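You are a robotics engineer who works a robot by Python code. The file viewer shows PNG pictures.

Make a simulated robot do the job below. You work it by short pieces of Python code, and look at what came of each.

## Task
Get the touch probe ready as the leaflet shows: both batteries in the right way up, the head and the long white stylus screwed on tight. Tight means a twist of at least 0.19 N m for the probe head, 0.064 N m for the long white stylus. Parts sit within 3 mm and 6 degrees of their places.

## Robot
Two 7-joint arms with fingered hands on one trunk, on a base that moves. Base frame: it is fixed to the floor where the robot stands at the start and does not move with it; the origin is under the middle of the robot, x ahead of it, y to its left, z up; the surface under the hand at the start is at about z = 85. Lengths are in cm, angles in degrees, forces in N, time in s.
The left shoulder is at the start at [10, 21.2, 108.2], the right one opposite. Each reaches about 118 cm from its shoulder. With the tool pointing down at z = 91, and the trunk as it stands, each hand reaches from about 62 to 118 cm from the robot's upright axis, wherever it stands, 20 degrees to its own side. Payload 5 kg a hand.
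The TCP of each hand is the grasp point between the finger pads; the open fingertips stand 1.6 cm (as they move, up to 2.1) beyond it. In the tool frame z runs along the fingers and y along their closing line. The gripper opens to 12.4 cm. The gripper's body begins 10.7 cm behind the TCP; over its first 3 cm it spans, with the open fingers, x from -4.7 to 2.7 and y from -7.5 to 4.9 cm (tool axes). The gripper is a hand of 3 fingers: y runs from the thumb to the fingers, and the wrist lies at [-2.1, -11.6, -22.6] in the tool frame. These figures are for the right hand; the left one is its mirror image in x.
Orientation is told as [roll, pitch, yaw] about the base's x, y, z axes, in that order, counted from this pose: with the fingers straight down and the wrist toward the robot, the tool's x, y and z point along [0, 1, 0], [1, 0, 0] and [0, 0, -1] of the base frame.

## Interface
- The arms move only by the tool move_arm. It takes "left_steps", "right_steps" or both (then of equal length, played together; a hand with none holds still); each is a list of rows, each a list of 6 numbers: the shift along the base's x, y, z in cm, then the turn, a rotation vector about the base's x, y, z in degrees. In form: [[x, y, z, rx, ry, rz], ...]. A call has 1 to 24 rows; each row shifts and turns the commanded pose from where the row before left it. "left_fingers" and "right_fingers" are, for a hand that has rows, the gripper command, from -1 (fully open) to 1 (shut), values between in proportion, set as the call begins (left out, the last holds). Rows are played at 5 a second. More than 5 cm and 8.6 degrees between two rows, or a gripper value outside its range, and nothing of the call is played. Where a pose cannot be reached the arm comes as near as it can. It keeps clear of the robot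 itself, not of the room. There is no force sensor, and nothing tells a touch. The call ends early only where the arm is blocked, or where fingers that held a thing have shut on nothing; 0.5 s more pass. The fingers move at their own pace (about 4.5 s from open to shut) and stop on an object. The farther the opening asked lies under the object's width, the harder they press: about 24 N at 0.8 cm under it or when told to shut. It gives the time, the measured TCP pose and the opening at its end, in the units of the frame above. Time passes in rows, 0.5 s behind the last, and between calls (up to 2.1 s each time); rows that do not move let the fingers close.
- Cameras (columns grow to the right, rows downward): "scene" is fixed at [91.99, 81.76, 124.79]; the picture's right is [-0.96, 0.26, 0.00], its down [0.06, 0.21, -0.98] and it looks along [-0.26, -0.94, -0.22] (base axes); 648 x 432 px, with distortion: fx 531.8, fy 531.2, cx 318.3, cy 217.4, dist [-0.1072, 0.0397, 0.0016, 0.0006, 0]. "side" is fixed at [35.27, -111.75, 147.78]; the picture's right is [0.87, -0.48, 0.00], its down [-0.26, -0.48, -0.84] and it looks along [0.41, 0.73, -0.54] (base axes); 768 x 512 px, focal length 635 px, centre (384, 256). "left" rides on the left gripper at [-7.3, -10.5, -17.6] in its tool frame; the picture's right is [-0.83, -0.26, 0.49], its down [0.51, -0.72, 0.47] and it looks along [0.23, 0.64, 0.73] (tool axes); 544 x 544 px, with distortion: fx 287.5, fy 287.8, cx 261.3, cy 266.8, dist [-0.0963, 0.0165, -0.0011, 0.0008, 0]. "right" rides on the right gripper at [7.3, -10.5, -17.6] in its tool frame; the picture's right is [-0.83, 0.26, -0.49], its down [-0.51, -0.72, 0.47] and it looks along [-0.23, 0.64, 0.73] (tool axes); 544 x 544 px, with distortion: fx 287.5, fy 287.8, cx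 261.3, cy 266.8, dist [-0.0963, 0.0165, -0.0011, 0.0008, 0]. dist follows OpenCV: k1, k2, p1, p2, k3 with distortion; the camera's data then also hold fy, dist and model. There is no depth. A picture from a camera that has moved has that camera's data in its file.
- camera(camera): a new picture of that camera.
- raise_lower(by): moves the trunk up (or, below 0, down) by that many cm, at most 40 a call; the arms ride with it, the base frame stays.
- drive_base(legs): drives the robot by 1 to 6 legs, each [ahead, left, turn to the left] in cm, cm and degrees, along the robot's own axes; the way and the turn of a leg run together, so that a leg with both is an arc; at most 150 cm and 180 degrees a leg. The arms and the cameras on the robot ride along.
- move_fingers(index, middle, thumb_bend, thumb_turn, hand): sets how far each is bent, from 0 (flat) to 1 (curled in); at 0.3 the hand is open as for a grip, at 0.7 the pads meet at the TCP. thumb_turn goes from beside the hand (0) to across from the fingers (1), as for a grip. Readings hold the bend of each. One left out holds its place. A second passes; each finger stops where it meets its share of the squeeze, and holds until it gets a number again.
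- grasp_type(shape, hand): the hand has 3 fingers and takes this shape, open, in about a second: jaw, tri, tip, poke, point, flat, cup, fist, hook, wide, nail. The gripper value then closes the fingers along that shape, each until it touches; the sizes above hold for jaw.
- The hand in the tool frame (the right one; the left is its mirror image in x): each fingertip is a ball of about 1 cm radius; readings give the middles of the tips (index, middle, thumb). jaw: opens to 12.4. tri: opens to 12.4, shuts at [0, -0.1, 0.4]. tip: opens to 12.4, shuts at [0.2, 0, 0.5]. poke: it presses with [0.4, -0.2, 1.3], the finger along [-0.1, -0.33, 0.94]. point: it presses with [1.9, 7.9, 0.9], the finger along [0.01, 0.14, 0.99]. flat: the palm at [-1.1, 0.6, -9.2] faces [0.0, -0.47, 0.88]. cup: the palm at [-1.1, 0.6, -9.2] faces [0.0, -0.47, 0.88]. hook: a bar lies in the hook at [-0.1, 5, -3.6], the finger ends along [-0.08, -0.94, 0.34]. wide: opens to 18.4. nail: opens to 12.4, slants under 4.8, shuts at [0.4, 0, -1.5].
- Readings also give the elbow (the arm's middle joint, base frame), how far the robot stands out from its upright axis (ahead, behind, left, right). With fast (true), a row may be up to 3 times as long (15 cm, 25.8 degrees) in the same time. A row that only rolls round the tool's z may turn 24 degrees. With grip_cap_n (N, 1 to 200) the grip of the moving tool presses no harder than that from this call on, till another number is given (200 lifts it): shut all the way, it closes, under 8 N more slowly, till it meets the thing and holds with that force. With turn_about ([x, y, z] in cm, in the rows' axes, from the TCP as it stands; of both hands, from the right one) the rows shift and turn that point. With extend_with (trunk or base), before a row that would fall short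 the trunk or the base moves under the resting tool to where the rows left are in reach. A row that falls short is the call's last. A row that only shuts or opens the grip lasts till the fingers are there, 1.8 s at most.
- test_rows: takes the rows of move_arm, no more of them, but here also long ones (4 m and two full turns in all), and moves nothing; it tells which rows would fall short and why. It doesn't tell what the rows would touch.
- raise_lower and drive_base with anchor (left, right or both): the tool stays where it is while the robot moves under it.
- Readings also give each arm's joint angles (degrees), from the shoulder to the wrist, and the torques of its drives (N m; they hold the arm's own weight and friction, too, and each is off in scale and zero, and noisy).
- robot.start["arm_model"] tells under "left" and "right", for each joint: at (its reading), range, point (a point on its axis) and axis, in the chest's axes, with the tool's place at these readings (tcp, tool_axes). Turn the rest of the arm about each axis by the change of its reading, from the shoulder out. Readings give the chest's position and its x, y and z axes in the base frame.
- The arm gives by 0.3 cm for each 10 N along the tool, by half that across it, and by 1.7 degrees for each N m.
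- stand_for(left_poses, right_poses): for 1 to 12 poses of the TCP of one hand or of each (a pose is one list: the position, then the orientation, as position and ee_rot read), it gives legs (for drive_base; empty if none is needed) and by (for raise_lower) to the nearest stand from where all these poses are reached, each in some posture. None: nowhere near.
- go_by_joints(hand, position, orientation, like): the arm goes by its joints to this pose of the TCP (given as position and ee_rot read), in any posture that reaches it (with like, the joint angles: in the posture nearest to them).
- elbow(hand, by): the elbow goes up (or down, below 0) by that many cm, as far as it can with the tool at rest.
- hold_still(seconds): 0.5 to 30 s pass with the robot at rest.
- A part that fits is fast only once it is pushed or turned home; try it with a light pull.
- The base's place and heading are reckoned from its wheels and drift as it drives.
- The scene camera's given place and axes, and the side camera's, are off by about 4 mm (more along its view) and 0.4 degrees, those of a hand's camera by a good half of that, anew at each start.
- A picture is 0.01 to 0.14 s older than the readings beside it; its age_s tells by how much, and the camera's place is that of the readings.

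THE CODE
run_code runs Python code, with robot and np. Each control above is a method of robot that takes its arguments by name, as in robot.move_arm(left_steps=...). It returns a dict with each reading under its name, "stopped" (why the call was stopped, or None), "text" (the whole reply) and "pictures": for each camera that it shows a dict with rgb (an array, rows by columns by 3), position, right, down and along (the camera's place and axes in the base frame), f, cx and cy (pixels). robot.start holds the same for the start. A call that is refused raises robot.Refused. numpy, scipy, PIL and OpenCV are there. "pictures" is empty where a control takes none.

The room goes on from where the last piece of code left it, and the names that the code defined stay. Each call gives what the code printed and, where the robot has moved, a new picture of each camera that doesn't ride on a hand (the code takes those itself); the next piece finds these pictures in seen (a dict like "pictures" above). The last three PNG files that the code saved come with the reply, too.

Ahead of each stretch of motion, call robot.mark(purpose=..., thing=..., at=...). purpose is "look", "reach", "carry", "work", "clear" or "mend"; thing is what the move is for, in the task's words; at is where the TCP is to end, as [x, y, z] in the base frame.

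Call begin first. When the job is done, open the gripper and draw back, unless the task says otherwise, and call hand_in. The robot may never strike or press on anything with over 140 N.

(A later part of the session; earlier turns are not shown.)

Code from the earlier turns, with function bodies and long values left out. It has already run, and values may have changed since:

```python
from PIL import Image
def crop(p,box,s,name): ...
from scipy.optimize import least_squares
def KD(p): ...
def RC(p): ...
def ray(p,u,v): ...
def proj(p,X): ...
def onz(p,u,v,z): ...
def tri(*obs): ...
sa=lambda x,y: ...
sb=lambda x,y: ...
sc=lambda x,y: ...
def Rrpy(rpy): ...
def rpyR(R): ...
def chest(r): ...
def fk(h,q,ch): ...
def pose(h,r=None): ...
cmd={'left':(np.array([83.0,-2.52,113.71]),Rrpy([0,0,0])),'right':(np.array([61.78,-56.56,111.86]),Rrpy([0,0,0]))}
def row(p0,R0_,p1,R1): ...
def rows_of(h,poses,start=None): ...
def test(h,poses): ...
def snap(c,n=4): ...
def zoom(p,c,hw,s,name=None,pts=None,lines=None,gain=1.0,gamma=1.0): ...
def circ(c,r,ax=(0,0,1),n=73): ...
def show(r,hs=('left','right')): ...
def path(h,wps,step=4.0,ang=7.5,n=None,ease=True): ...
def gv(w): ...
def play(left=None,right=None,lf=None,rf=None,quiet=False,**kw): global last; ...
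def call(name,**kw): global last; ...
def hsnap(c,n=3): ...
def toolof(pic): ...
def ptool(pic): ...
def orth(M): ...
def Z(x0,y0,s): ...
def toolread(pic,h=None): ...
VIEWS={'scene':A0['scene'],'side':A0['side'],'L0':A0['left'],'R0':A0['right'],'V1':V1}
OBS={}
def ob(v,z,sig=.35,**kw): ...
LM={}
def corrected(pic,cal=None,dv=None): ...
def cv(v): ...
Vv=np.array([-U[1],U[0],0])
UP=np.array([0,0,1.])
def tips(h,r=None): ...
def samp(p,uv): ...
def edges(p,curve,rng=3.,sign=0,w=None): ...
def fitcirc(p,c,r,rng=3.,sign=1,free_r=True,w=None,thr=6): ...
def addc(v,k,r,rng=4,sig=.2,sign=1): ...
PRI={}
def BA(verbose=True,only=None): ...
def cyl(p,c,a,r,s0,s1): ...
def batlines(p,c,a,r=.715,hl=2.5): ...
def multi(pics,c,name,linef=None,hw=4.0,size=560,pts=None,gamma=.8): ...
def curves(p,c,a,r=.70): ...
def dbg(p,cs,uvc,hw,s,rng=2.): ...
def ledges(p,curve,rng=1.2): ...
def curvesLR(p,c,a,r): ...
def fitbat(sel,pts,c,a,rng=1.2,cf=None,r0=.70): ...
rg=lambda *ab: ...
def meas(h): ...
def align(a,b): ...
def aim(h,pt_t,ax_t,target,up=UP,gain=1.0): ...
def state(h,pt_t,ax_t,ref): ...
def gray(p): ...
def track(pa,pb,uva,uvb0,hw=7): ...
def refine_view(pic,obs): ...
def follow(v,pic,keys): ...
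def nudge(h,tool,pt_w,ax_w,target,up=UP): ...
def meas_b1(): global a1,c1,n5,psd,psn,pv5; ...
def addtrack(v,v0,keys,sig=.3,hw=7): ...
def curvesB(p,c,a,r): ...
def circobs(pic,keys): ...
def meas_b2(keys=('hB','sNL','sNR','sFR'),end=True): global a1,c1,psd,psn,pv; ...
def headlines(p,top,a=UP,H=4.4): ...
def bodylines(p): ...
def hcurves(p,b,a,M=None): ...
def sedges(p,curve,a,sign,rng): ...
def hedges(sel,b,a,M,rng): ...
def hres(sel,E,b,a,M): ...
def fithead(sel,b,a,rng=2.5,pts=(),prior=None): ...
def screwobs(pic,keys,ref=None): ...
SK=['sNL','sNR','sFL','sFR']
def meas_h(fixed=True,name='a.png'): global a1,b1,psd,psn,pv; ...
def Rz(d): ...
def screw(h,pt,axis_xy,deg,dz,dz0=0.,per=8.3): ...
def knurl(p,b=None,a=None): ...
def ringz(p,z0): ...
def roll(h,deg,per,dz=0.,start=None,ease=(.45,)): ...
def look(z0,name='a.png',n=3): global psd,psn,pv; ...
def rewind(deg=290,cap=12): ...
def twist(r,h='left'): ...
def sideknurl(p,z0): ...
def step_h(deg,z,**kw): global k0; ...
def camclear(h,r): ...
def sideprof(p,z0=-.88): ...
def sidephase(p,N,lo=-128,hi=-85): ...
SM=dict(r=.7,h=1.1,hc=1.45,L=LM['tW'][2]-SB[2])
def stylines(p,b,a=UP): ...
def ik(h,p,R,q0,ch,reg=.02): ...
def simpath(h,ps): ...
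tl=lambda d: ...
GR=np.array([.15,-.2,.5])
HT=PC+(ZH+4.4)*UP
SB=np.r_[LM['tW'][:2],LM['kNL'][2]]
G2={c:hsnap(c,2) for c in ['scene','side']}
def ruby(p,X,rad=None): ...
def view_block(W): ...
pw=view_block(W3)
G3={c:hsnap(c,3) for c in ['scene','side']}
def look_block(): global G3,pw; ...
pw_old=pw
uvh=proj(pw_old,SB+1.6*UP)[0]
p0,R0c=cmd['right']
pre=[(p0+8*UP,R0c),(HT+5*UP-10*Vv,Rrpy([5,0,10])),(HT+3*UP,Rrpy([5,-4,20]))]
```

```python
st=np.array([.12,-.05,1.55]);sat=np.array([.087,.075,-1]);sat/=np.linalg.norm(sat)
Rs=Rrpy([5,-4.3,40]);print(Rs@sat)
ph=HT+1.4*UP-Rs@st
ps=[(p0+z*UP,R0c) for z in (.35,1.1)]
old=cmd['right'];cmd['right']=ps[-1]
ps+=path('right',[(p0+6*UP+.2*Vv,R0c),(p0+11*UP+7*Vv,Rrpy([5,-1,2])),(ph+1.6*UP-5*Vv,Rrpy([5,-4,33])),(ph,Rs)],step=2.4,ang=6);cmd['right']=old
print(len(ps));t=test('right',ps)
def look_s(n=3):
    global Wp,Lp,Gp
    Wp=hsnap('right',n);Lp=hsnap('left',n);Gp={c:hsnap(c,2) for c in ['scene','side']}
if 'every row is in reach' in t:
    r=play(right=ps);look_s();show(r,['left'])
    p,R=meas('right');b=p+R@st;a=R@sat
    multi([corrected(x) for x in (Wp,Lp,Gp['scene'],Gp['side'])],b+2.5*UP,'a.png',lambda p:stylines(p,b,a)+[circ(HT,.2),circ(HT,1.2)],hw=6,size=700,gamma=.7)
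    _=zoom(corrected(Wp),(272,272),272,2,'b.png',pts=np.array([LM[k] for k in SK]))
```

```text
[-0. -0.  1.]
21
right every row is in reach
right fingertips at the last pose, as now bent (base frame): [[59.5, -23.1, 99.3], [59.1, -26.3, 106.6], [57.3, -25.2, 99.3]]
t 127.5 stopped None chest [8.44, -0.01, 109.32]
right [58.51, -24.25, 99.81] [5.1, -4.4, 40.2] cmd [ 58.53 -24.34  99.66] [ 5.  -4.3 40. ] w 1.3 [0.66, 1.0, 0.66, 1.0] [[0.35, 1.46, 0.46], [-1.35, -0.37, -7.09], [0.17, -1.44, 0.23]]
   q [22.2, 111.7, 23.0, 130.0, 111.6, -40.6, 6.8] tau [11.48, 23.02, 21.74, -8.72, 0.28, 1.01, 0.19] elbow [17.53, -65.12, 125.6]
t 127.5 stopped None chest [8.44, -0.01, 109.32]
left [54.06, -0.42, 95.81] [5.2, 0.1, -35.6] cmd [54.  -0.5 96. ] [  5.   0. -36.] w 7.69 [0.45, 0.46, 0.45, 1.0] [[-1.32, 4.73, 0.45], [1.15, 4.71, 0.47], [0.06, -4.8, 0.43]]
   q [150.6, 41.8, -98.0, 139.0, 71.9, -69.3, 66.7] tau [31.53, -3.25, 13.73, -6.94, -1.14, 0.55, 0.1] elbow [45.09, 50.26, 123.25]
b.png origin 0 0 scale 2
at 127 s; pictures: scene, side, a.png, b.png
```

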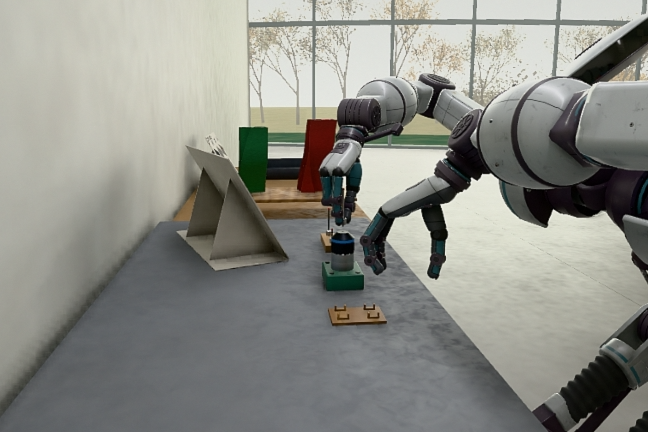

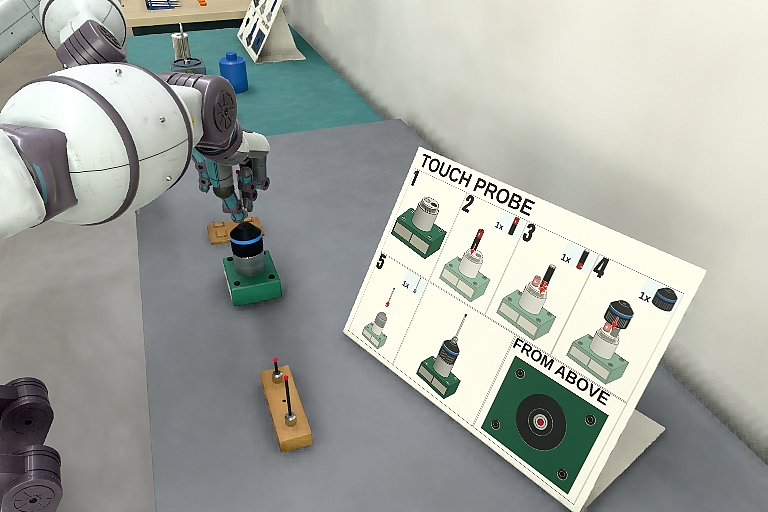

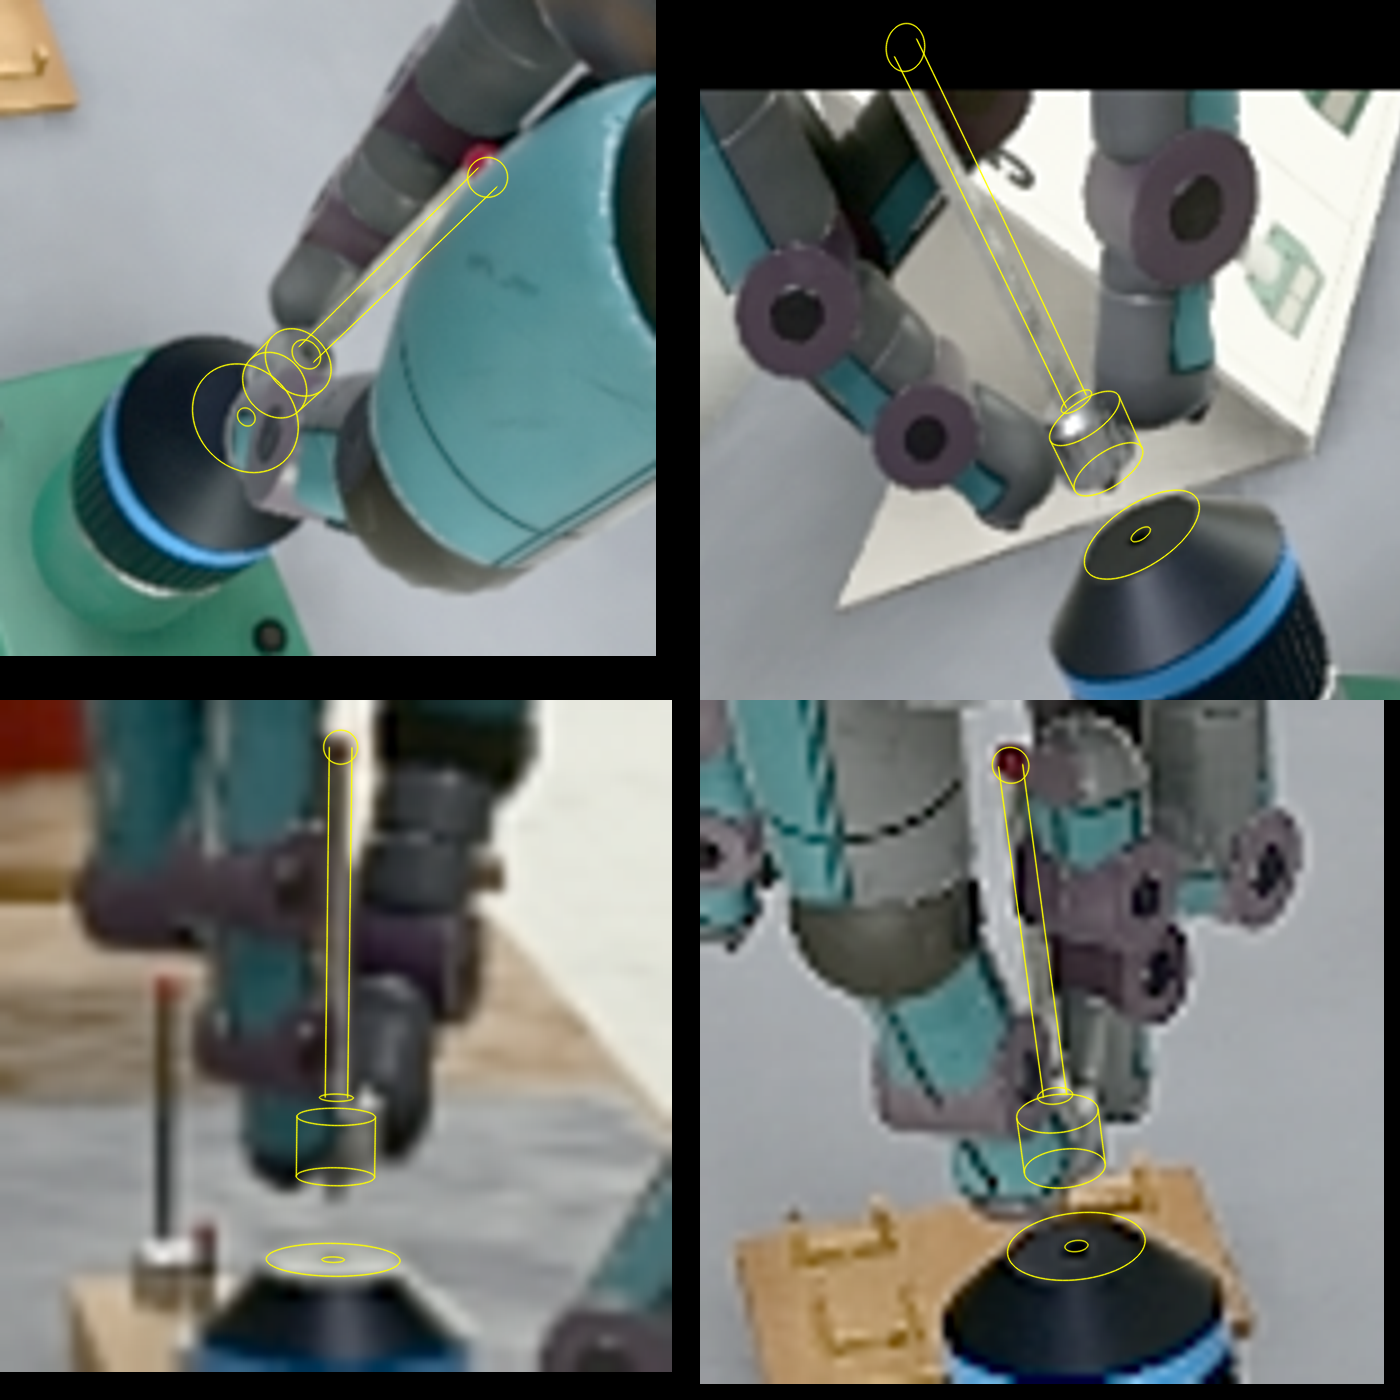

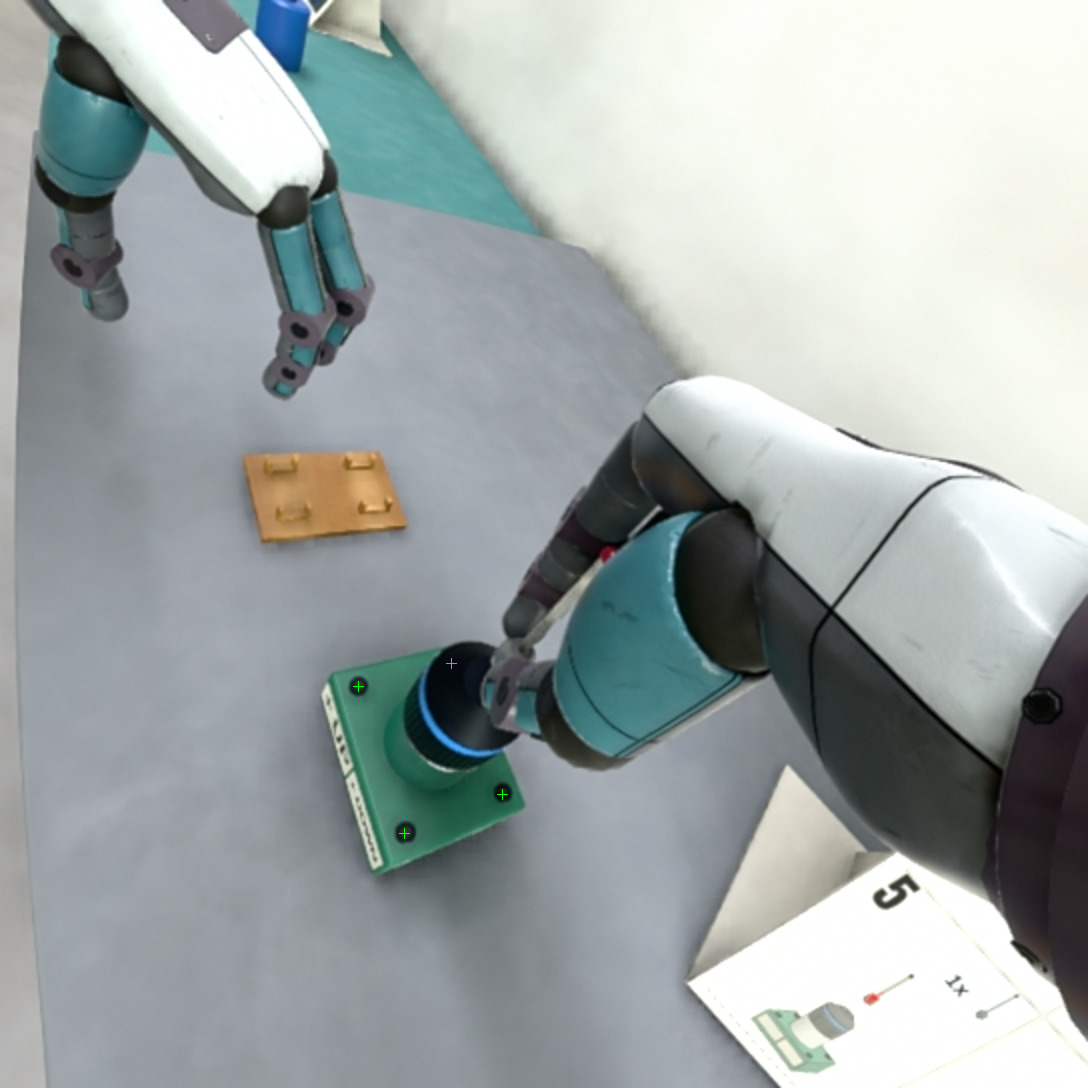

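```python
VIEWS['W4']=Wp;VIEWS['L2']=Lp
for k in ['sNL','sNR','sFR']: addc('W4',k,.51,2,.25)
addtrack('L2','L1',['sNL','sNR','sFL'],.3,6);addtrack('L2','L1',['top'],.2,4)
c,r_,e,n=fitcirc(corrected(G2['side']),HT,.21,1.2,1,thr=2);print(c,r_,e,n);OBS[('side','top')]=(proj(corrected(G2['side']),c)[0],.25)
PRI['top']=(HT.copy(),np.array([.03,.03,.04]))
BA(only=['hA','hB','top'])
PC=(LM['hA']+LM['hB'])/2;HT=LM['top'].copy();print(PC,HT)
pw,pl_,psn,psd=cv('W4'),cv('L2'),corrected(Gp['scene']),corrected(Gp['side'])
def scurves(p,b,a,rs=.2,rh=.7):
    s1,s2=cyl(p,b,a,rs,1.7,7.4);h1,h2=cyl(p,b,a,rh,.1,.95)
    d=p['position']-b;d=d-a*(d@a);d/=np.linalg.norm(d);e=np.cross(a,d);t=np.radians(np.linspace(-80,80,17))
    arc=lambda s,sg:b+s*a+rh*(sg*np.outer(np.cos(t),d)+np.outer(np.sin(t),e))
    return dict(R=s1,L=s2,hR=h1[::4],hL=h2[::4],bot=arc(0.02,1),far=arc(1.05,-1))
p,R=pw['tool'];b=p+R@st;a=R@np.array([.09,.10,-1]);a/=np.linalg.norm(a)
Image.fromarray(dbg(pw,scurves(pw,b,a),proj(pw,b+4*a)[0],42,13,1.5)).save('a.png')
Image.fromarray(dbg(pl_,scurves(pl_,b,a),(318,50),50,11,1.5)).save('b.png')
Image.fromarray(np.hstack([dbg(q,scurves(q,b,a),proj(q,b+3*a)[0],28,15,1.2) for q in (psn,psd)])).save('c.png')
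```

```text
W4 sNL [ 56.3  -19.9   88.64] r 0.510 e 0.19 n 72 [178.85 342.63] None
W4 sNR [ 55.11 -27.39  88.64] r 0.501 e 0.10 n 72 [202.29 415.83] None
W4 sFR [ 60.63 -28.26  88.64] r 0.505 e 0.12 n 72 [251.08 395.84] None
[ 58.33 -24.23  96.73] 0.259803055197457 0.186995200525719 72
scene rms 0.19 {} 
side rms 0.20 {} 
L0 rms 0.21 {} [-0.01 -0.01 -0.03  0.02  0.02 -0.01]
R0 rms 0.20 {} [-0.    0.05 -0.01  0.03 -0.01 -0.01]
V1 rms 0.18 {} [ 0.06 -0.01  0.02 -0.01 -0.01  0.04]
V2 rms 0.39 {'sFL': [-1.2, -0.1], 'bNR': [0.8, -0.2]} [ 0.01  0.03  0.03 -0.02 -0.02  0.02]
V4 rms 0.25 {'lBL': [0.1, 0.7]} [-0.06  0.04 -0.    0.   -0.01 -0.02]
V6 rms 0.15 {} [-0.02  0.02 -0.03  0.02 -0.01  0.01]
V9 rms 0.22 {} [ 0.05  0.02  0.05  0.01 -0.01  0.  ]
V13 rms 0.12 {} [ 0.03 -0.04 -0.01 -0.01 -0.01  0.01]
V11 rms 0.07 {} [ 0.   -0.03 -0.   -0.   -0.    0.  ]
W1 rms 0.16 {} [ 0.01 -0.05  0.02 -0.02  0.01  0.01]
L1 rms 0.11 {} [-0.04 -0.03 -0.   -0.    0.01 -0.04]
W4 rms 0.07 {} [-0.02 -0.01 -0.   -0.    0.01 -0.01]
L2 rms 0.10 {} [-0.02 -0.02 -0.    0.01  0.   -0.03]
scene [0.07 0.11 0.16 0.12 0.35 0.21] +- [0.24 0.24 0.25 0.1  0.1  0.18]
side [-0.07  0.15  0.03  0.01 -0.14  0.08] +- [0.14 0.15 0.2  0.1  0.08 0.12]
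left [-0.22 -0.26 -0.32 -0.04  0.04 -0.15] +- [0.05 0.04 0.03 0.07 0.07 0.05]
right [ 0.17 -0.13 -0.43  0.16  0.05 -0.17] +- [0.08 0.07 0.07 0.12 0.12 0.09]
hA [ 58.58 -23.19  93.21] +- [0.03 0.03 0.03] 
hB [ 58.28 -25.01  93.21] +- [0.03 0.03 0.03] 
top [ 58.41 -24.09  96.68] +- [0.02 0.03 0.03] [-0.    0.02 -0.05]
[ 58.43 -24.1   93.21] [ 58.41 -24.09  96.68]
at 127 s; pictures: a.png, b.png, c.png
```

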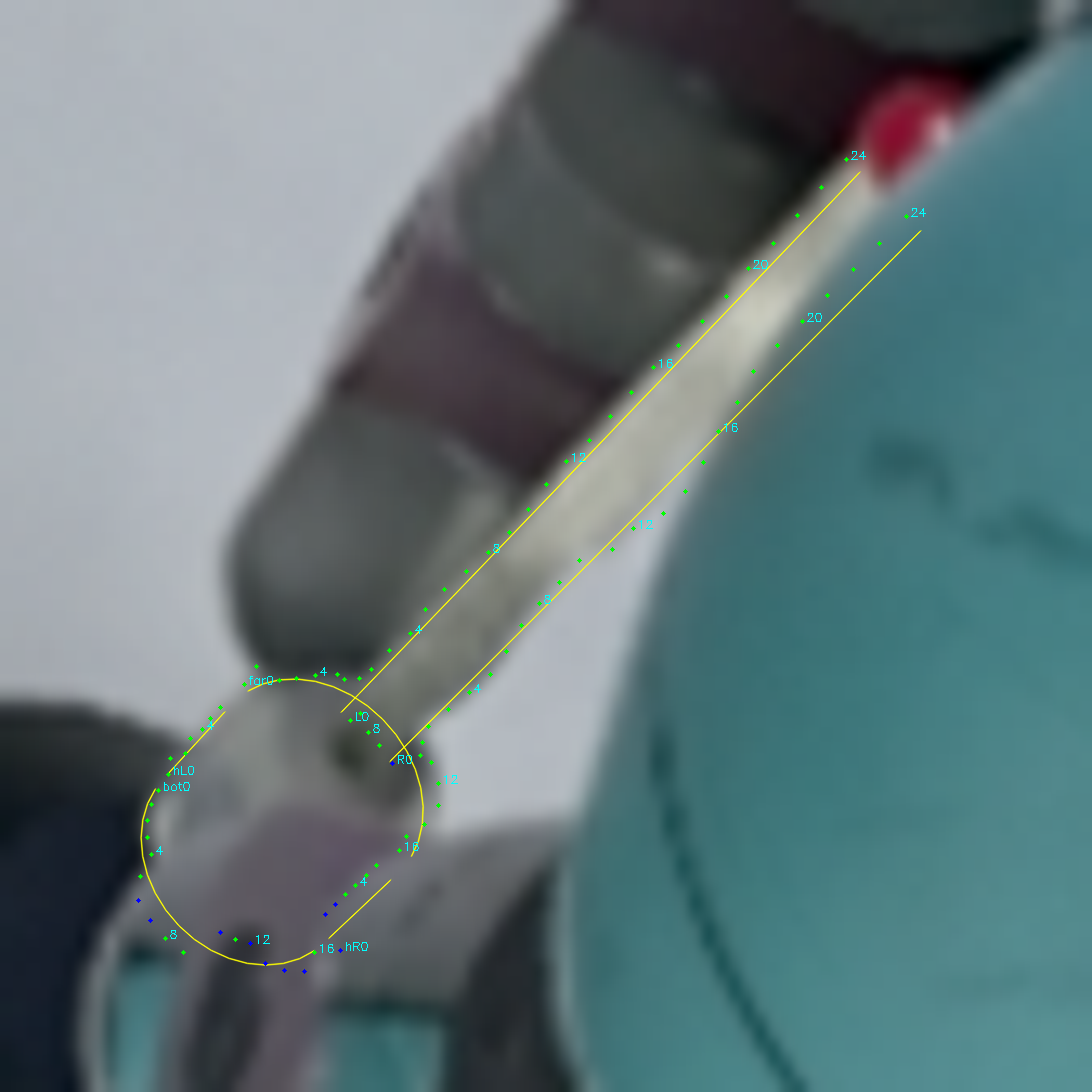

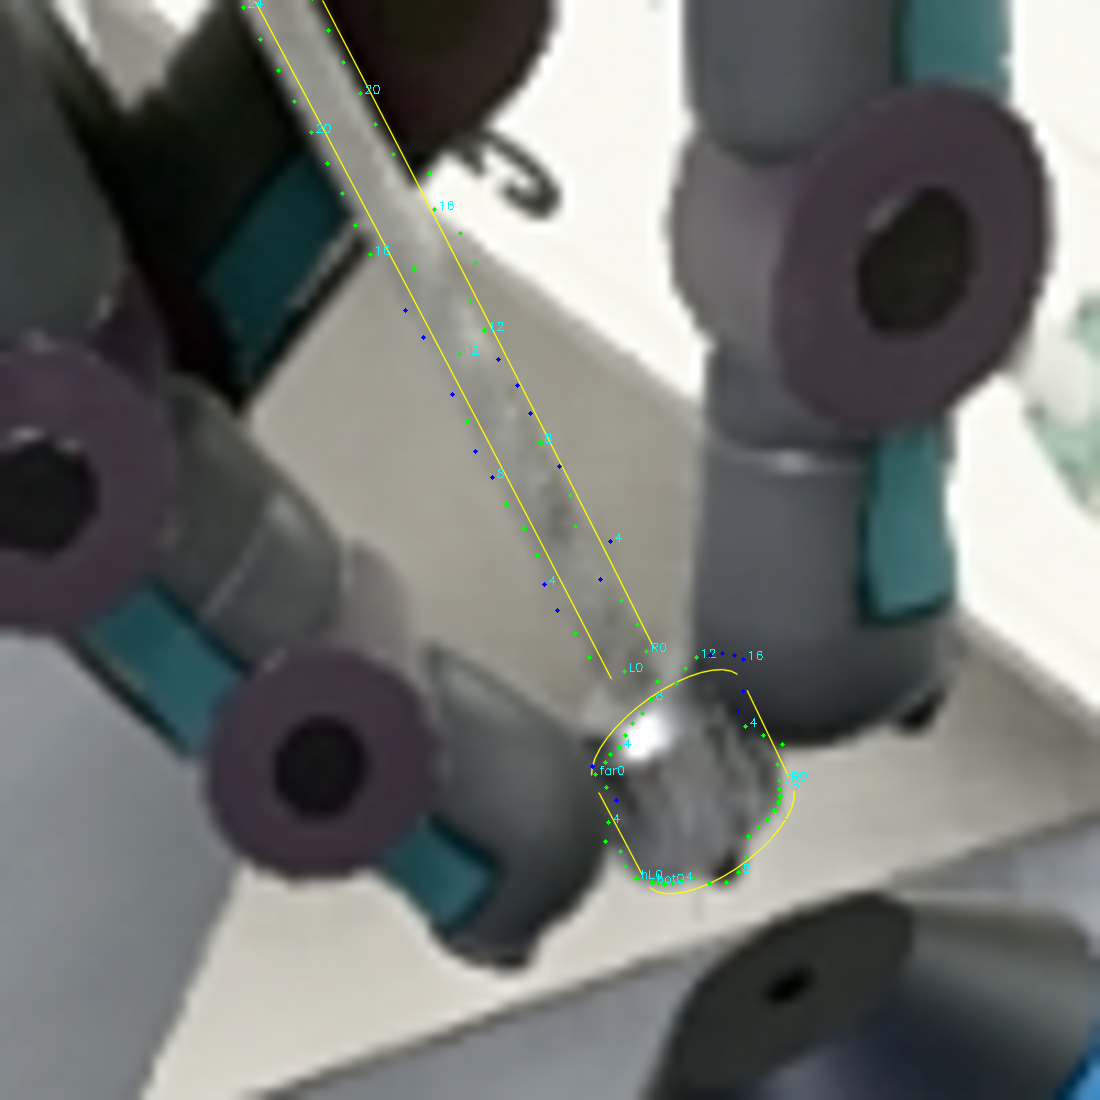

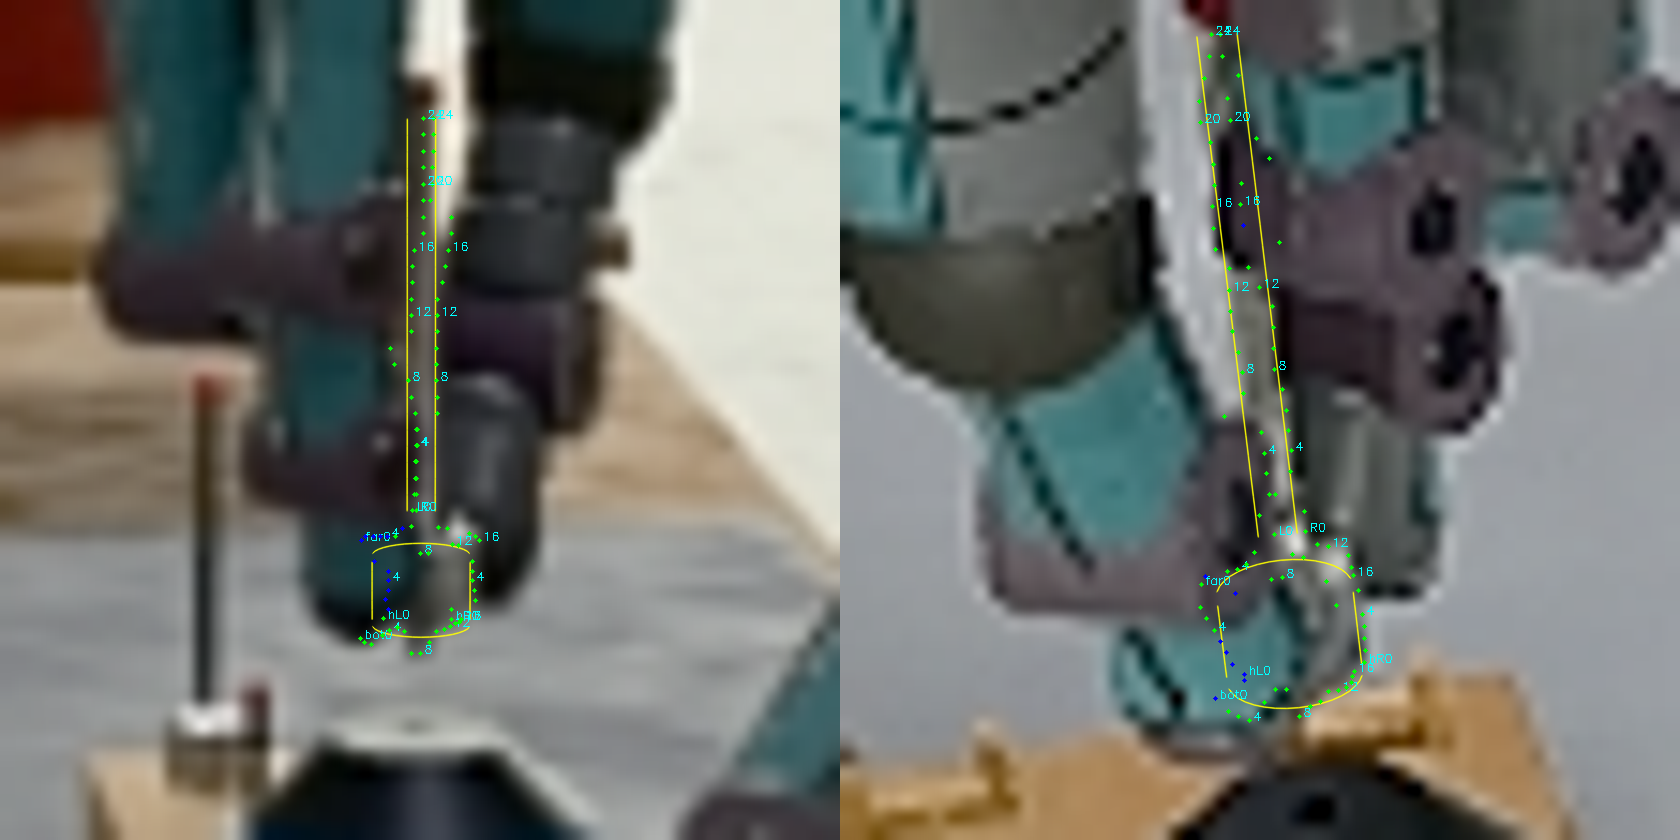

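```python
def fitsty(sel,pts,b,a,rng=1.5,prior=None):
    x=np.r_[b,a[:2]/a[2],.21,.69,.5]
    def ba(x): a=np.r_[x[3:5],1];return x[:3],a/np.linalg.norm(a)
    for it in range(3):
        E=[]
        for j,(p,d) in enumerate(sel):
            cs=scurves(p,*ba(x),x[5],x[6])
            for k,idx in d.items():
                e,m,n=ledges(p,cs[k],rng if it==0 else 1.1);idx=[i for i in idx if m[i]>6 and e[i,1]>1]
                if idx: E.append((j,k,idx,e[idx],n[idx]))
        def f(x):
            b,a=ba(x);css=[scurves(p,b,a,x[5],x[6]) for p,d in sel]
            o=[((proj(sel[j][0],css[j][k])[idx]-e)*n).sum(1)/.3 for j,k,idx,e,n in E]
            o+=[(proj(p,b+(SM['L'] if s=='ruby' else -x[7])*a)[0]-uv)/sg for p,s,uv,sg in pts];o.append((x[5:]-[.21,.69,.5])/[.02,.02,.08])
            if prior: o.append((x[:5]-prior[0])/prior[1])
            return np.concatenate(o)
        s=least_squares(f,x,loss='cauchy',f_scale=1.5);x=s.x
    sd=np.sqrt(np.diag(np.linalg.inv(s.jac.T@s.jac)));b,a=ba(x)
    print('hub-hole',b-HT,'+-',np.round(sd[:3],3),'stud tip',b-x[7]*a-HT,'tilt',np.degrees(a[:2]),'dims',x[5:],'med %.2f'%(np.median(np.abs(s.fun))*.3));return b,a
def ssel(): return [(pw,{'L':rg(2,4,10,23),'R':rg(2,9),'hL':rg(1,5),'bot':rg(0,3),'far':rg(11,13)}),(pl_,{'L':rg(17,24),'R':rg(18,24),'bot':rg(0,5,11,16),'hL':rg(0,2),'hR':rg(0,1)}),(psn,{'L':rg(11,15),'R':rg(6,13),'hR':rg(0,2)}),(psd,{'hR':rg(0,4),'R':rg(8,12),'bot':rg(11,16)})]
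pts=[(pl_,'stud',Z(268,0,11)(722,868),.4),(psn,'stud',Z(*np.round(proj(psn,b+3*a)[0]-28),15)(421,653),.3),(psd,'ruby',ruby(psd,b+7.8*a,3)[0],.4),(pw,'ruby',Z(*np.round(proj(pw,b+4*a)[0]-42),13)(920,140),.8)]
b1,a1=fitsty(ssel(),pts,b,a)
def show_s():
    lf=lambda p:stylines(p,b1,a1)[:5]+[stylines(p,b1,a1)[-1],circ(b1-.5*a1,.2,a1),circ(HT,.21)]
    multi([pw,pl_,psn,psd],b1+1.0*UP,'a.png',lf,hw=3.5,size=600,gamma=.7)
show_s();p,R=pw['tool'];st=R.T@(b1-p);sat=R.T@a1;print(st,sat)
```

```text
hub-hole [0.03 0.05 1.73] +- [0.01 0.01 0.01] stud tip [0.02 0.04 1.26] tilt [0.8  1.29] dims [0.21 0.72 0.47] med 0.14
[0.12 0.01 1.42] [ 0.1   0.1  -0.99]
at 127 s; pictures: a.png
```

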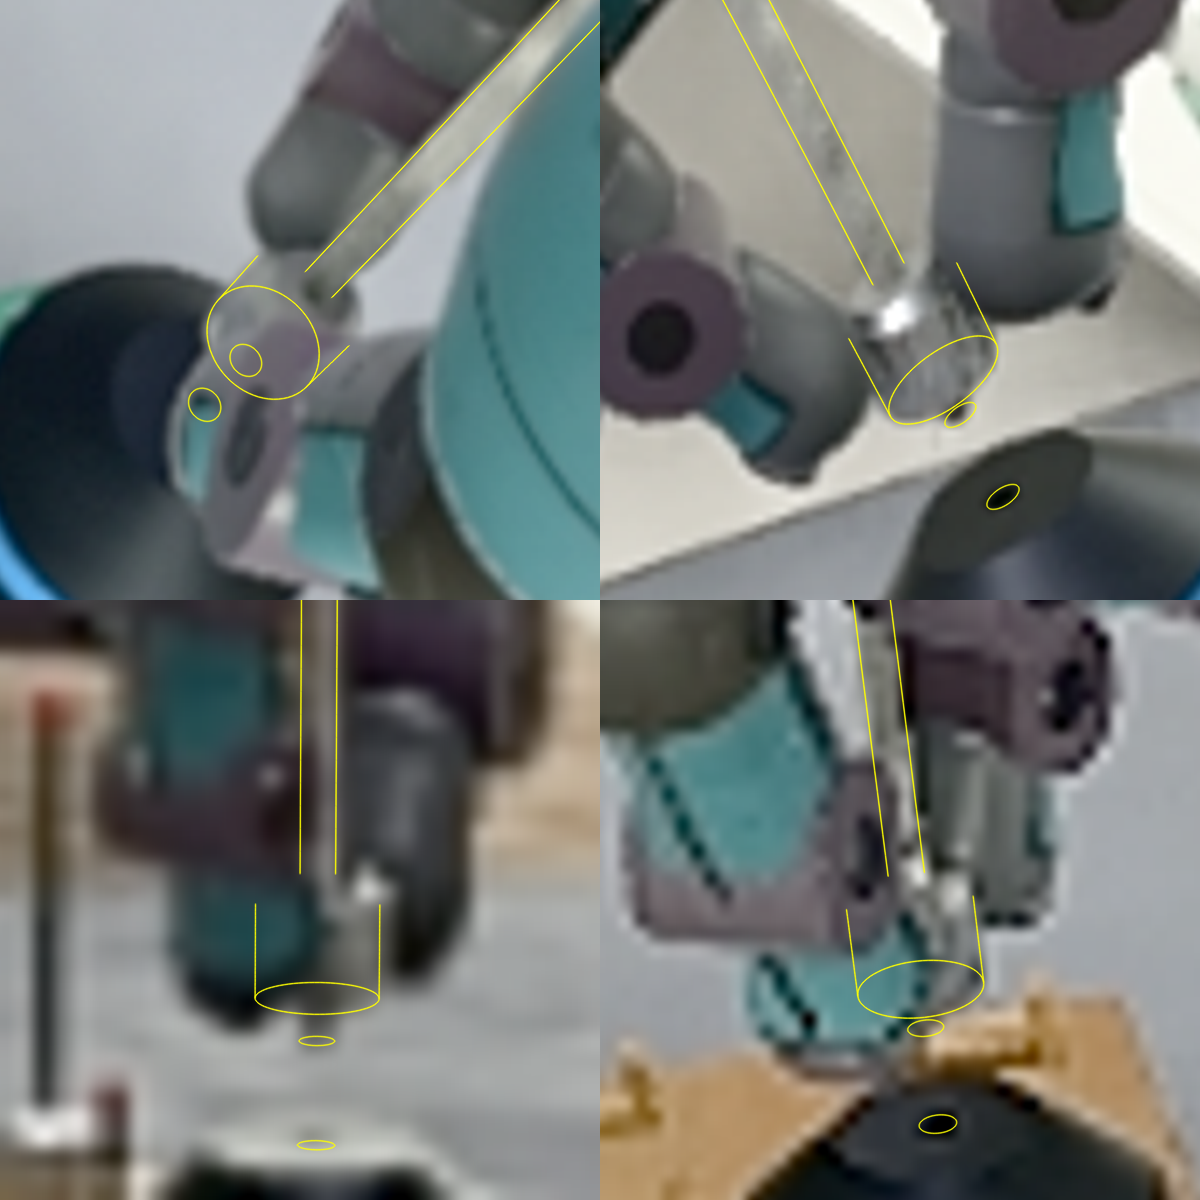

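```python
tg=nudge('right',pw['tool'],b1-.47*a1,a1,HT+.2*UP)
r=play(right=path('right',[tg],n=4));state('right',st,sat,HT)
def meas_s(sel=None,prior=True,rub=True):
    global pw,pl_,psn,psd,b1,a1
    look_s()
    pw=refine_view(Wp,screwobs(Wp,SK));pl_=follow('L1',Lp,['sNL','sNR','sFL','bNR','bNL']);psn,psd=corrected(Gp['scene']),corrected(Gp['side'])
    p,R=pw['tool'];b=p+R@st;a=R@sat;print('rigid hub',b-HT,np.degrees(a[:2]))
    pts=[]
    if rub:
        for q in (pl_,psd):
            if proj(q,b+7.8*a)[0,1]>4:
                uv,w=ruby(q,b+7.8*a)
                if w>20: pts.append((q,'ruby',uv,.4))
    b1,a1=fitsty((sel or ssel)(),pts,b,a,prior=(np.r_[b,a[:2]],np.r_[.15,.15,.15,.05,.05]) if prior else None);print('in tool',R.T@(b1-p),R.T@a1);show_s()
meas_s()
```

```text
t 128.7 stopped None chest [8.45, -0.02, 109.32]
right [58.48, -24.51, 98.57] [5.2, -5.6, 40.1] cmd [ 58.48 -24.43  98.6 ] [ 5.48 -5.74 39.96] w 1.29 [0.66, 1.0, 0.66, 1.0] [[0.35, 1.46, 0.46], [-1.35, -0.37, -7.09], [0.17, -1.44, 0.23]]
   q [21.8, 110.3, 21.8, 130.8, 109.5, -39.0, 7.0] tau [12.15, 22.83, 21.63, -8.79, 0.45, 1.34, 0.15] elbow [17.5, -65.75, 124.67]
offset [ 0.04 -0.12  0.47] tilt [0.01 0.4 ] err [ 0.01 -0.06 -0.06]
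3 screws dv [-0.02  0.1  -0.02  0.02  0.01 -0.02] res 2.0903199985606706
dv [-0.01 -0.02 -0.    0.03 -0.   -0.05] res 0.786921676540544
rigid hub [ 0.01 -0.01  0.45] [0.02 0.38]
hub-hole [ 0.03 -0.01  0.34] +- [0.01 0.01 0.01] stud tip [ 0.03 -0.01 -0.16] tilt [-0.04  0.08] dims [0.21 0.7  0.5 ] med 0.12
in tool [0.1  0.02 1.52] [ 0.09  0.1  -0.99]
at 129 s; pictures: scene, side, a.png
```

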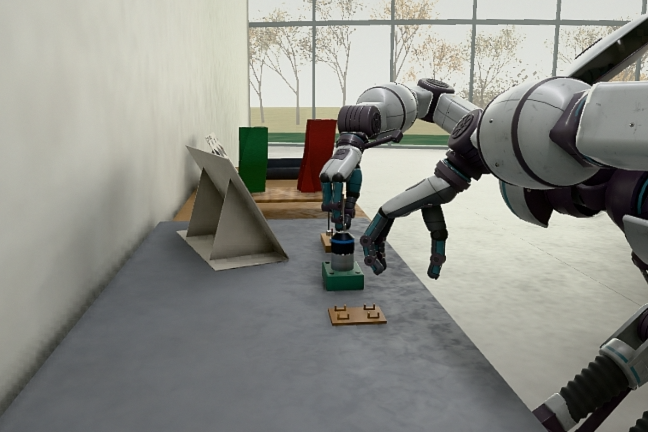

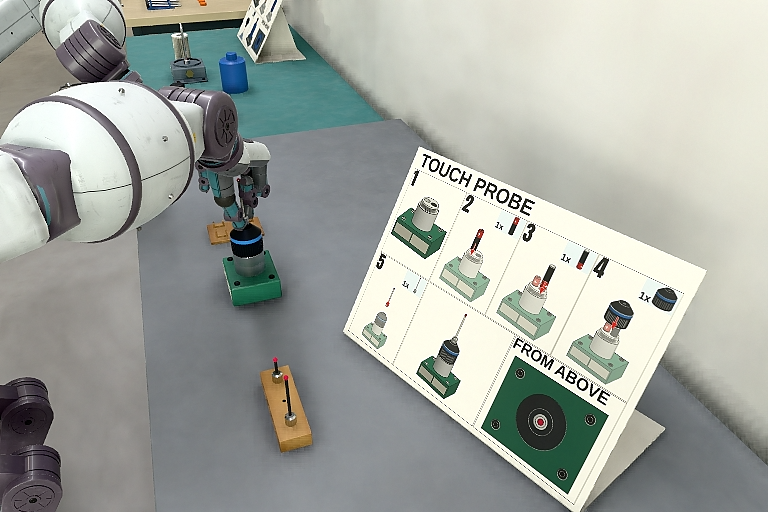

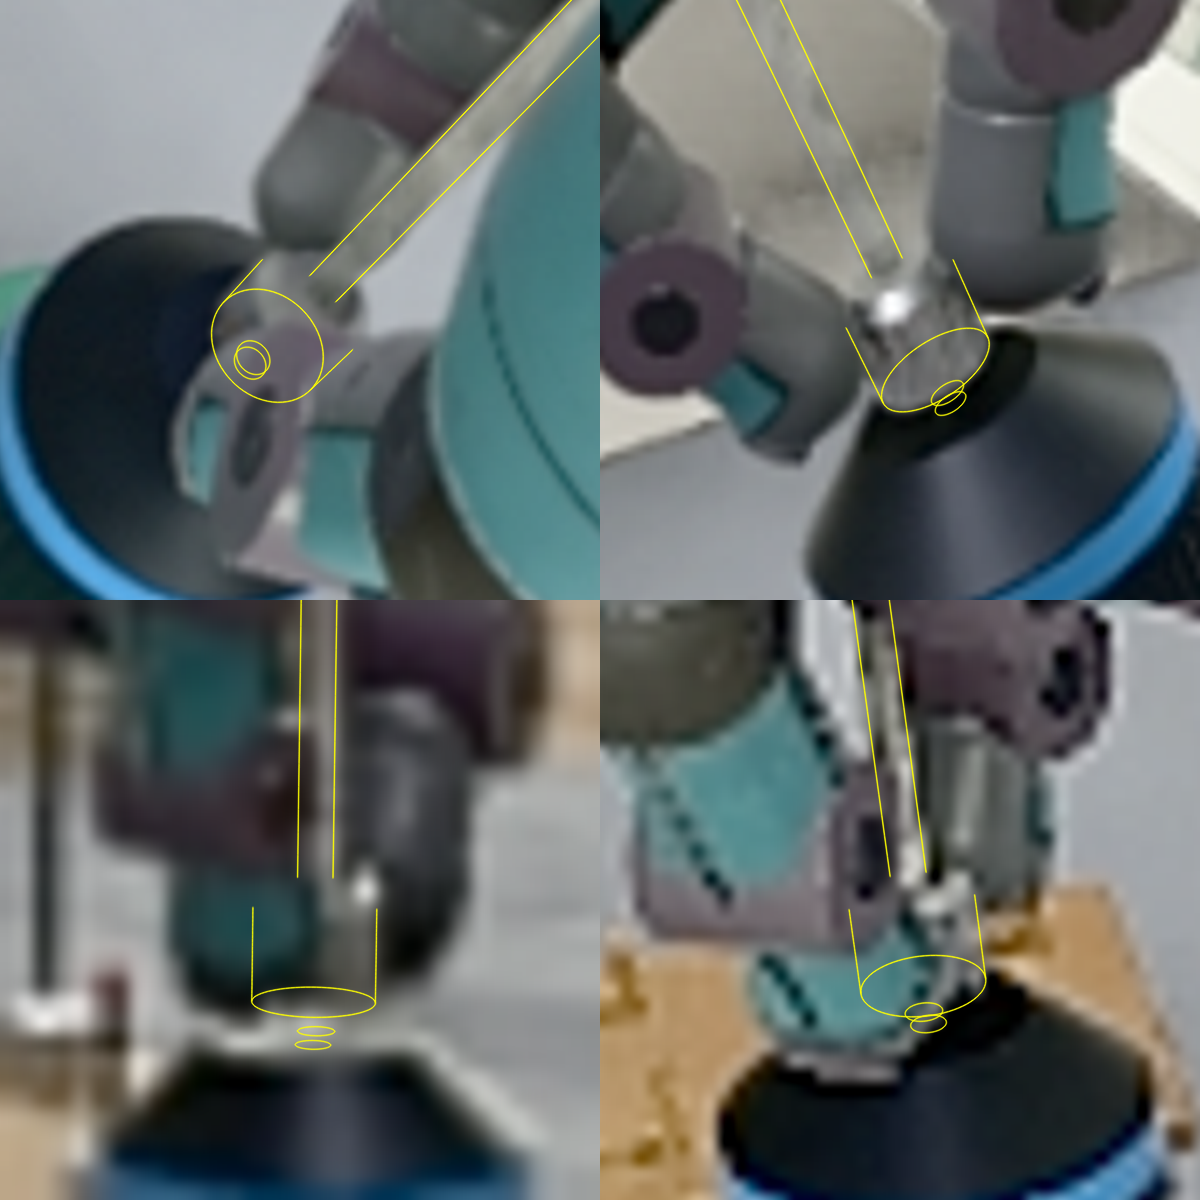

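```python
robot.mark(purpose='work',thing='long white stylus',at=list(map(float,HT+1.45*UP)))
def rubyz(p,z):
    X=HT+(z+SM['L'])*UP;uv,w=ruby(p,X);o,d=ray(p,*uv);s=((HT-o)[:2]@d[:2])/(d[:2]@d[:2]);Q=o+s*d
    return round(float(Q[2]-HT[2]-SM['L']),3),np.round((Q-HT)[:2],2).tolist(),round(w)
print('ruby',rubyz(pl_,.4),rubyz(psd,.4))
p0,R0c=cmd['right']
r=play(right=[(p0+np.array([-.02,0,-z]),R0c) for z in (.1,.2)]);state('right',st,sat,HT)
meas_s();print('ruby',rubyz(pl_,.3),rubyz(psd,.3))
```

```text
ruby (0.243, [-0.01, -0.01], 61) (0.41, [-0.02, 0.0], 28)
t 129.1 stopped None chest [8.45, 0.01, 109.32]
right [58.46, -24.55, 98.56] [5.2, -5.6, 40.1] cmd [ 58.46 -24.43  98.4 ] [ 5.48 -5.74 39.96] w 1.29 [0.65, 1.0, 0.66, 1.0] [[0.35, 1.46, 0.46], [-1.35, -0.37, -7.09], [0.17, -1.44, 0.23]]
   q [22.0, 110.1, 21.7, 130.8, 109.4, -39.2, 7.0] tau [12.23, 23.39, 23.1, -8.23, 0.17, 0.99, 0.04] elbow [17.63, -65.26, 124.62]
offset [ 0.02 -0.17  0.47] tilt [-0.01  0.42] err [ 0.02 -0.11  0.15]
3 screws dv [-0.03  0.12 -0.02  0.02  0.01 -0.01] res 2.4407638354982697
dv [-0.02 -0.01  0.01  0.02  0.   -0.06] res 1.2437381006589021
rigid hub [-0.01 -0.04  0.44] [0.  0.4]
hub-hole [ 0.02 -0.01  0.37] +- [0.01 0.01 0.01] stud tip [ 0.02 -0.01 -0.13] tilt [-0.04  0.06] dims [0.22 0.71 0.5 ] med 0.15
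in tool [0.12 0.05 1.5 ] [ 0.09  0.1  -0.99]
ruby (0.233, [-0.02, -0.01], 56) (0.403, [-0.08, 0.02], 13)
at 129 s; pictures: scene, side, a.png
```

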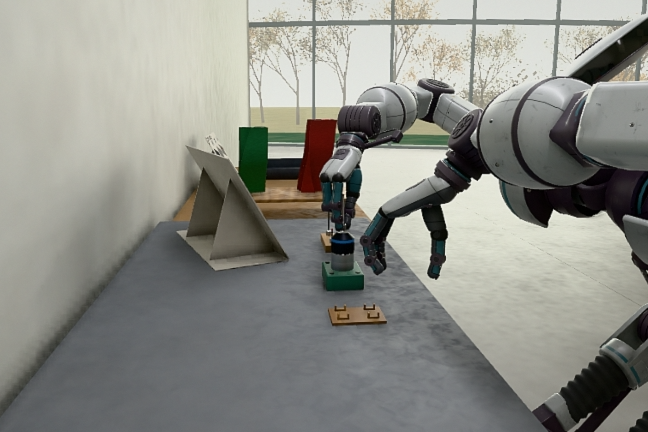

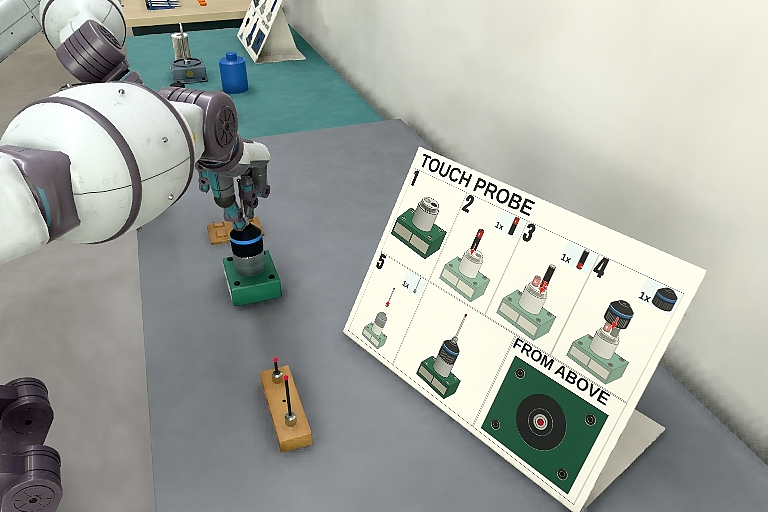

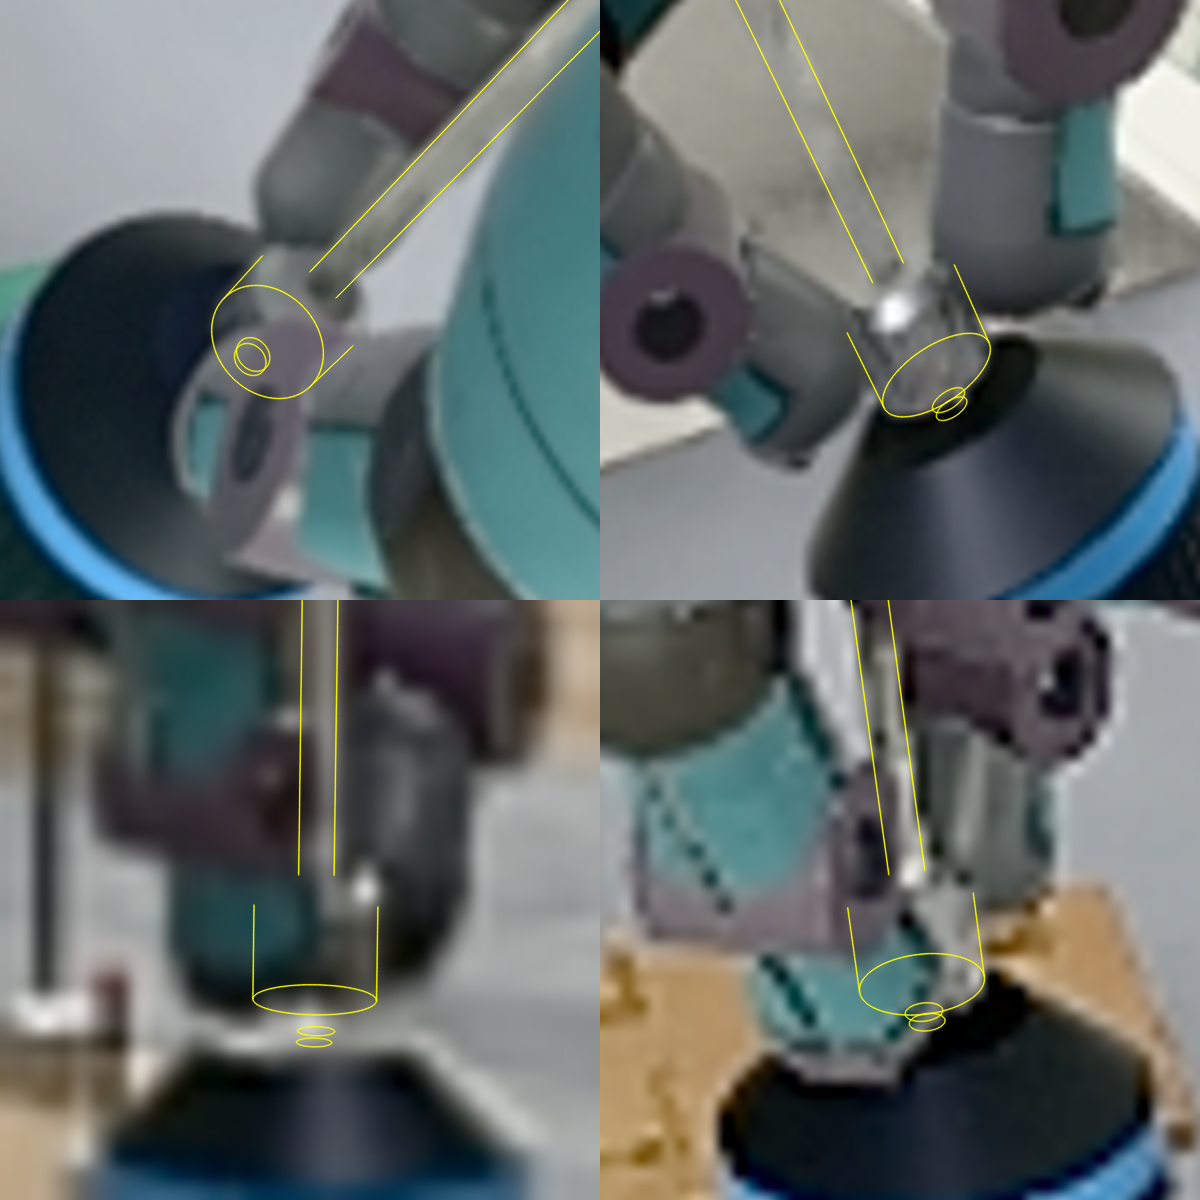

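```python
st=np.array([.11,.03,1.47]);sat=np.array([.093,.1,-.99]);sat/=np.linalg.norm(sat)
print('cmd hub',cmd['right'][0]+cmd['right'][1]@st-HT,np.degrees((cmd['right'][1]@sat)[:2]))
AX=HT+np.array([.01,-.02,0])
p0,R0c=cmd['right']
ps=[(p0-.12*UP,R0c)];old=cmd['right'];cmd['right']=ps[0];ps+=screw('right',st,AX,-40,-.03,per=7);cmd['right']=old
r=play(right=ps);state('right',st,sat,HT)
def ssel2(): return [(pw,{'L':rg(2,4,10,23),'R':rg(2,9),'hL':rg(1,5),'bot':rg(0,3)}),(pl_,{'L':rg(10,24),'R':rg(10,24)}),(psn,{'L':rg(2,15),'R':rg(2,15)})]
meas_s(ssel2);print('ruby',rubyz(pl_,.3),rubyz(psd,.3),rubyz(psn,.3))
multi([pw,pl_,psn,psd],HT+4*UP,'b.png',None,hw=6,size=600,gamma=.7)
```

```text
cmd hub [ 0.02 -0.04  0.27] [ 0.07 -0.08]
t 131.0 stopped None chest [8.34, 0.01, 109.47]
right [58.24, -24.3, 98.31] [5.6, -5.8, 0.0] cmd [ 58.25 -24.36  98.25] [ 5.48 -5.74 -0.04] w 1.31 [0.65, 1.0, 0.66, 1.0] [[0.3, 1.62, 0.53], [-1.35, -0.37, -7.09], [-0.03, -1.41, 0.33]]
   q [26.5, 121.8, 18.0, 141.9, 70.6, -47.3, 81.5] tau [9.28, 19.99, 16.88, -7.98, -0.53, 0.63, 0.16] elbow [17.52, -61.08, 133.55]
offset [-0.01  0.02  0.24] tilt [-0.08 -0.25] err [-0.02  0.04  0.11]
3 screws dv [0.01 0.05 0.01 0.01 0.   0.01] res 0.9415797873629037
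dv [ 0.01  0.01 -0.01  0.03 -0.    0.01] res 1.4380396222659897
rigid hub [0.   0.07 0.25] [-0.08 -0.27]
hub-hole [0.02 0.03 0.3 ] +- [0.03 0.02 0.06] stud tip [ 0.02  0.03 -0.2 ] tilt [ 0.09 -0.15] dims [0.2  0.68 0.5 ] med 0.16
in tool [0.07 0.05 1.42] [ 0.1   0.1  -0.99]
ruby (0.269, [0.05, 0.04], 64) (0.561, [-0.01, 0.0], 8) (0.318, [-0.04, 0.01], 22)
at 131 s; pictures: scene, side, a.png, b.png
```

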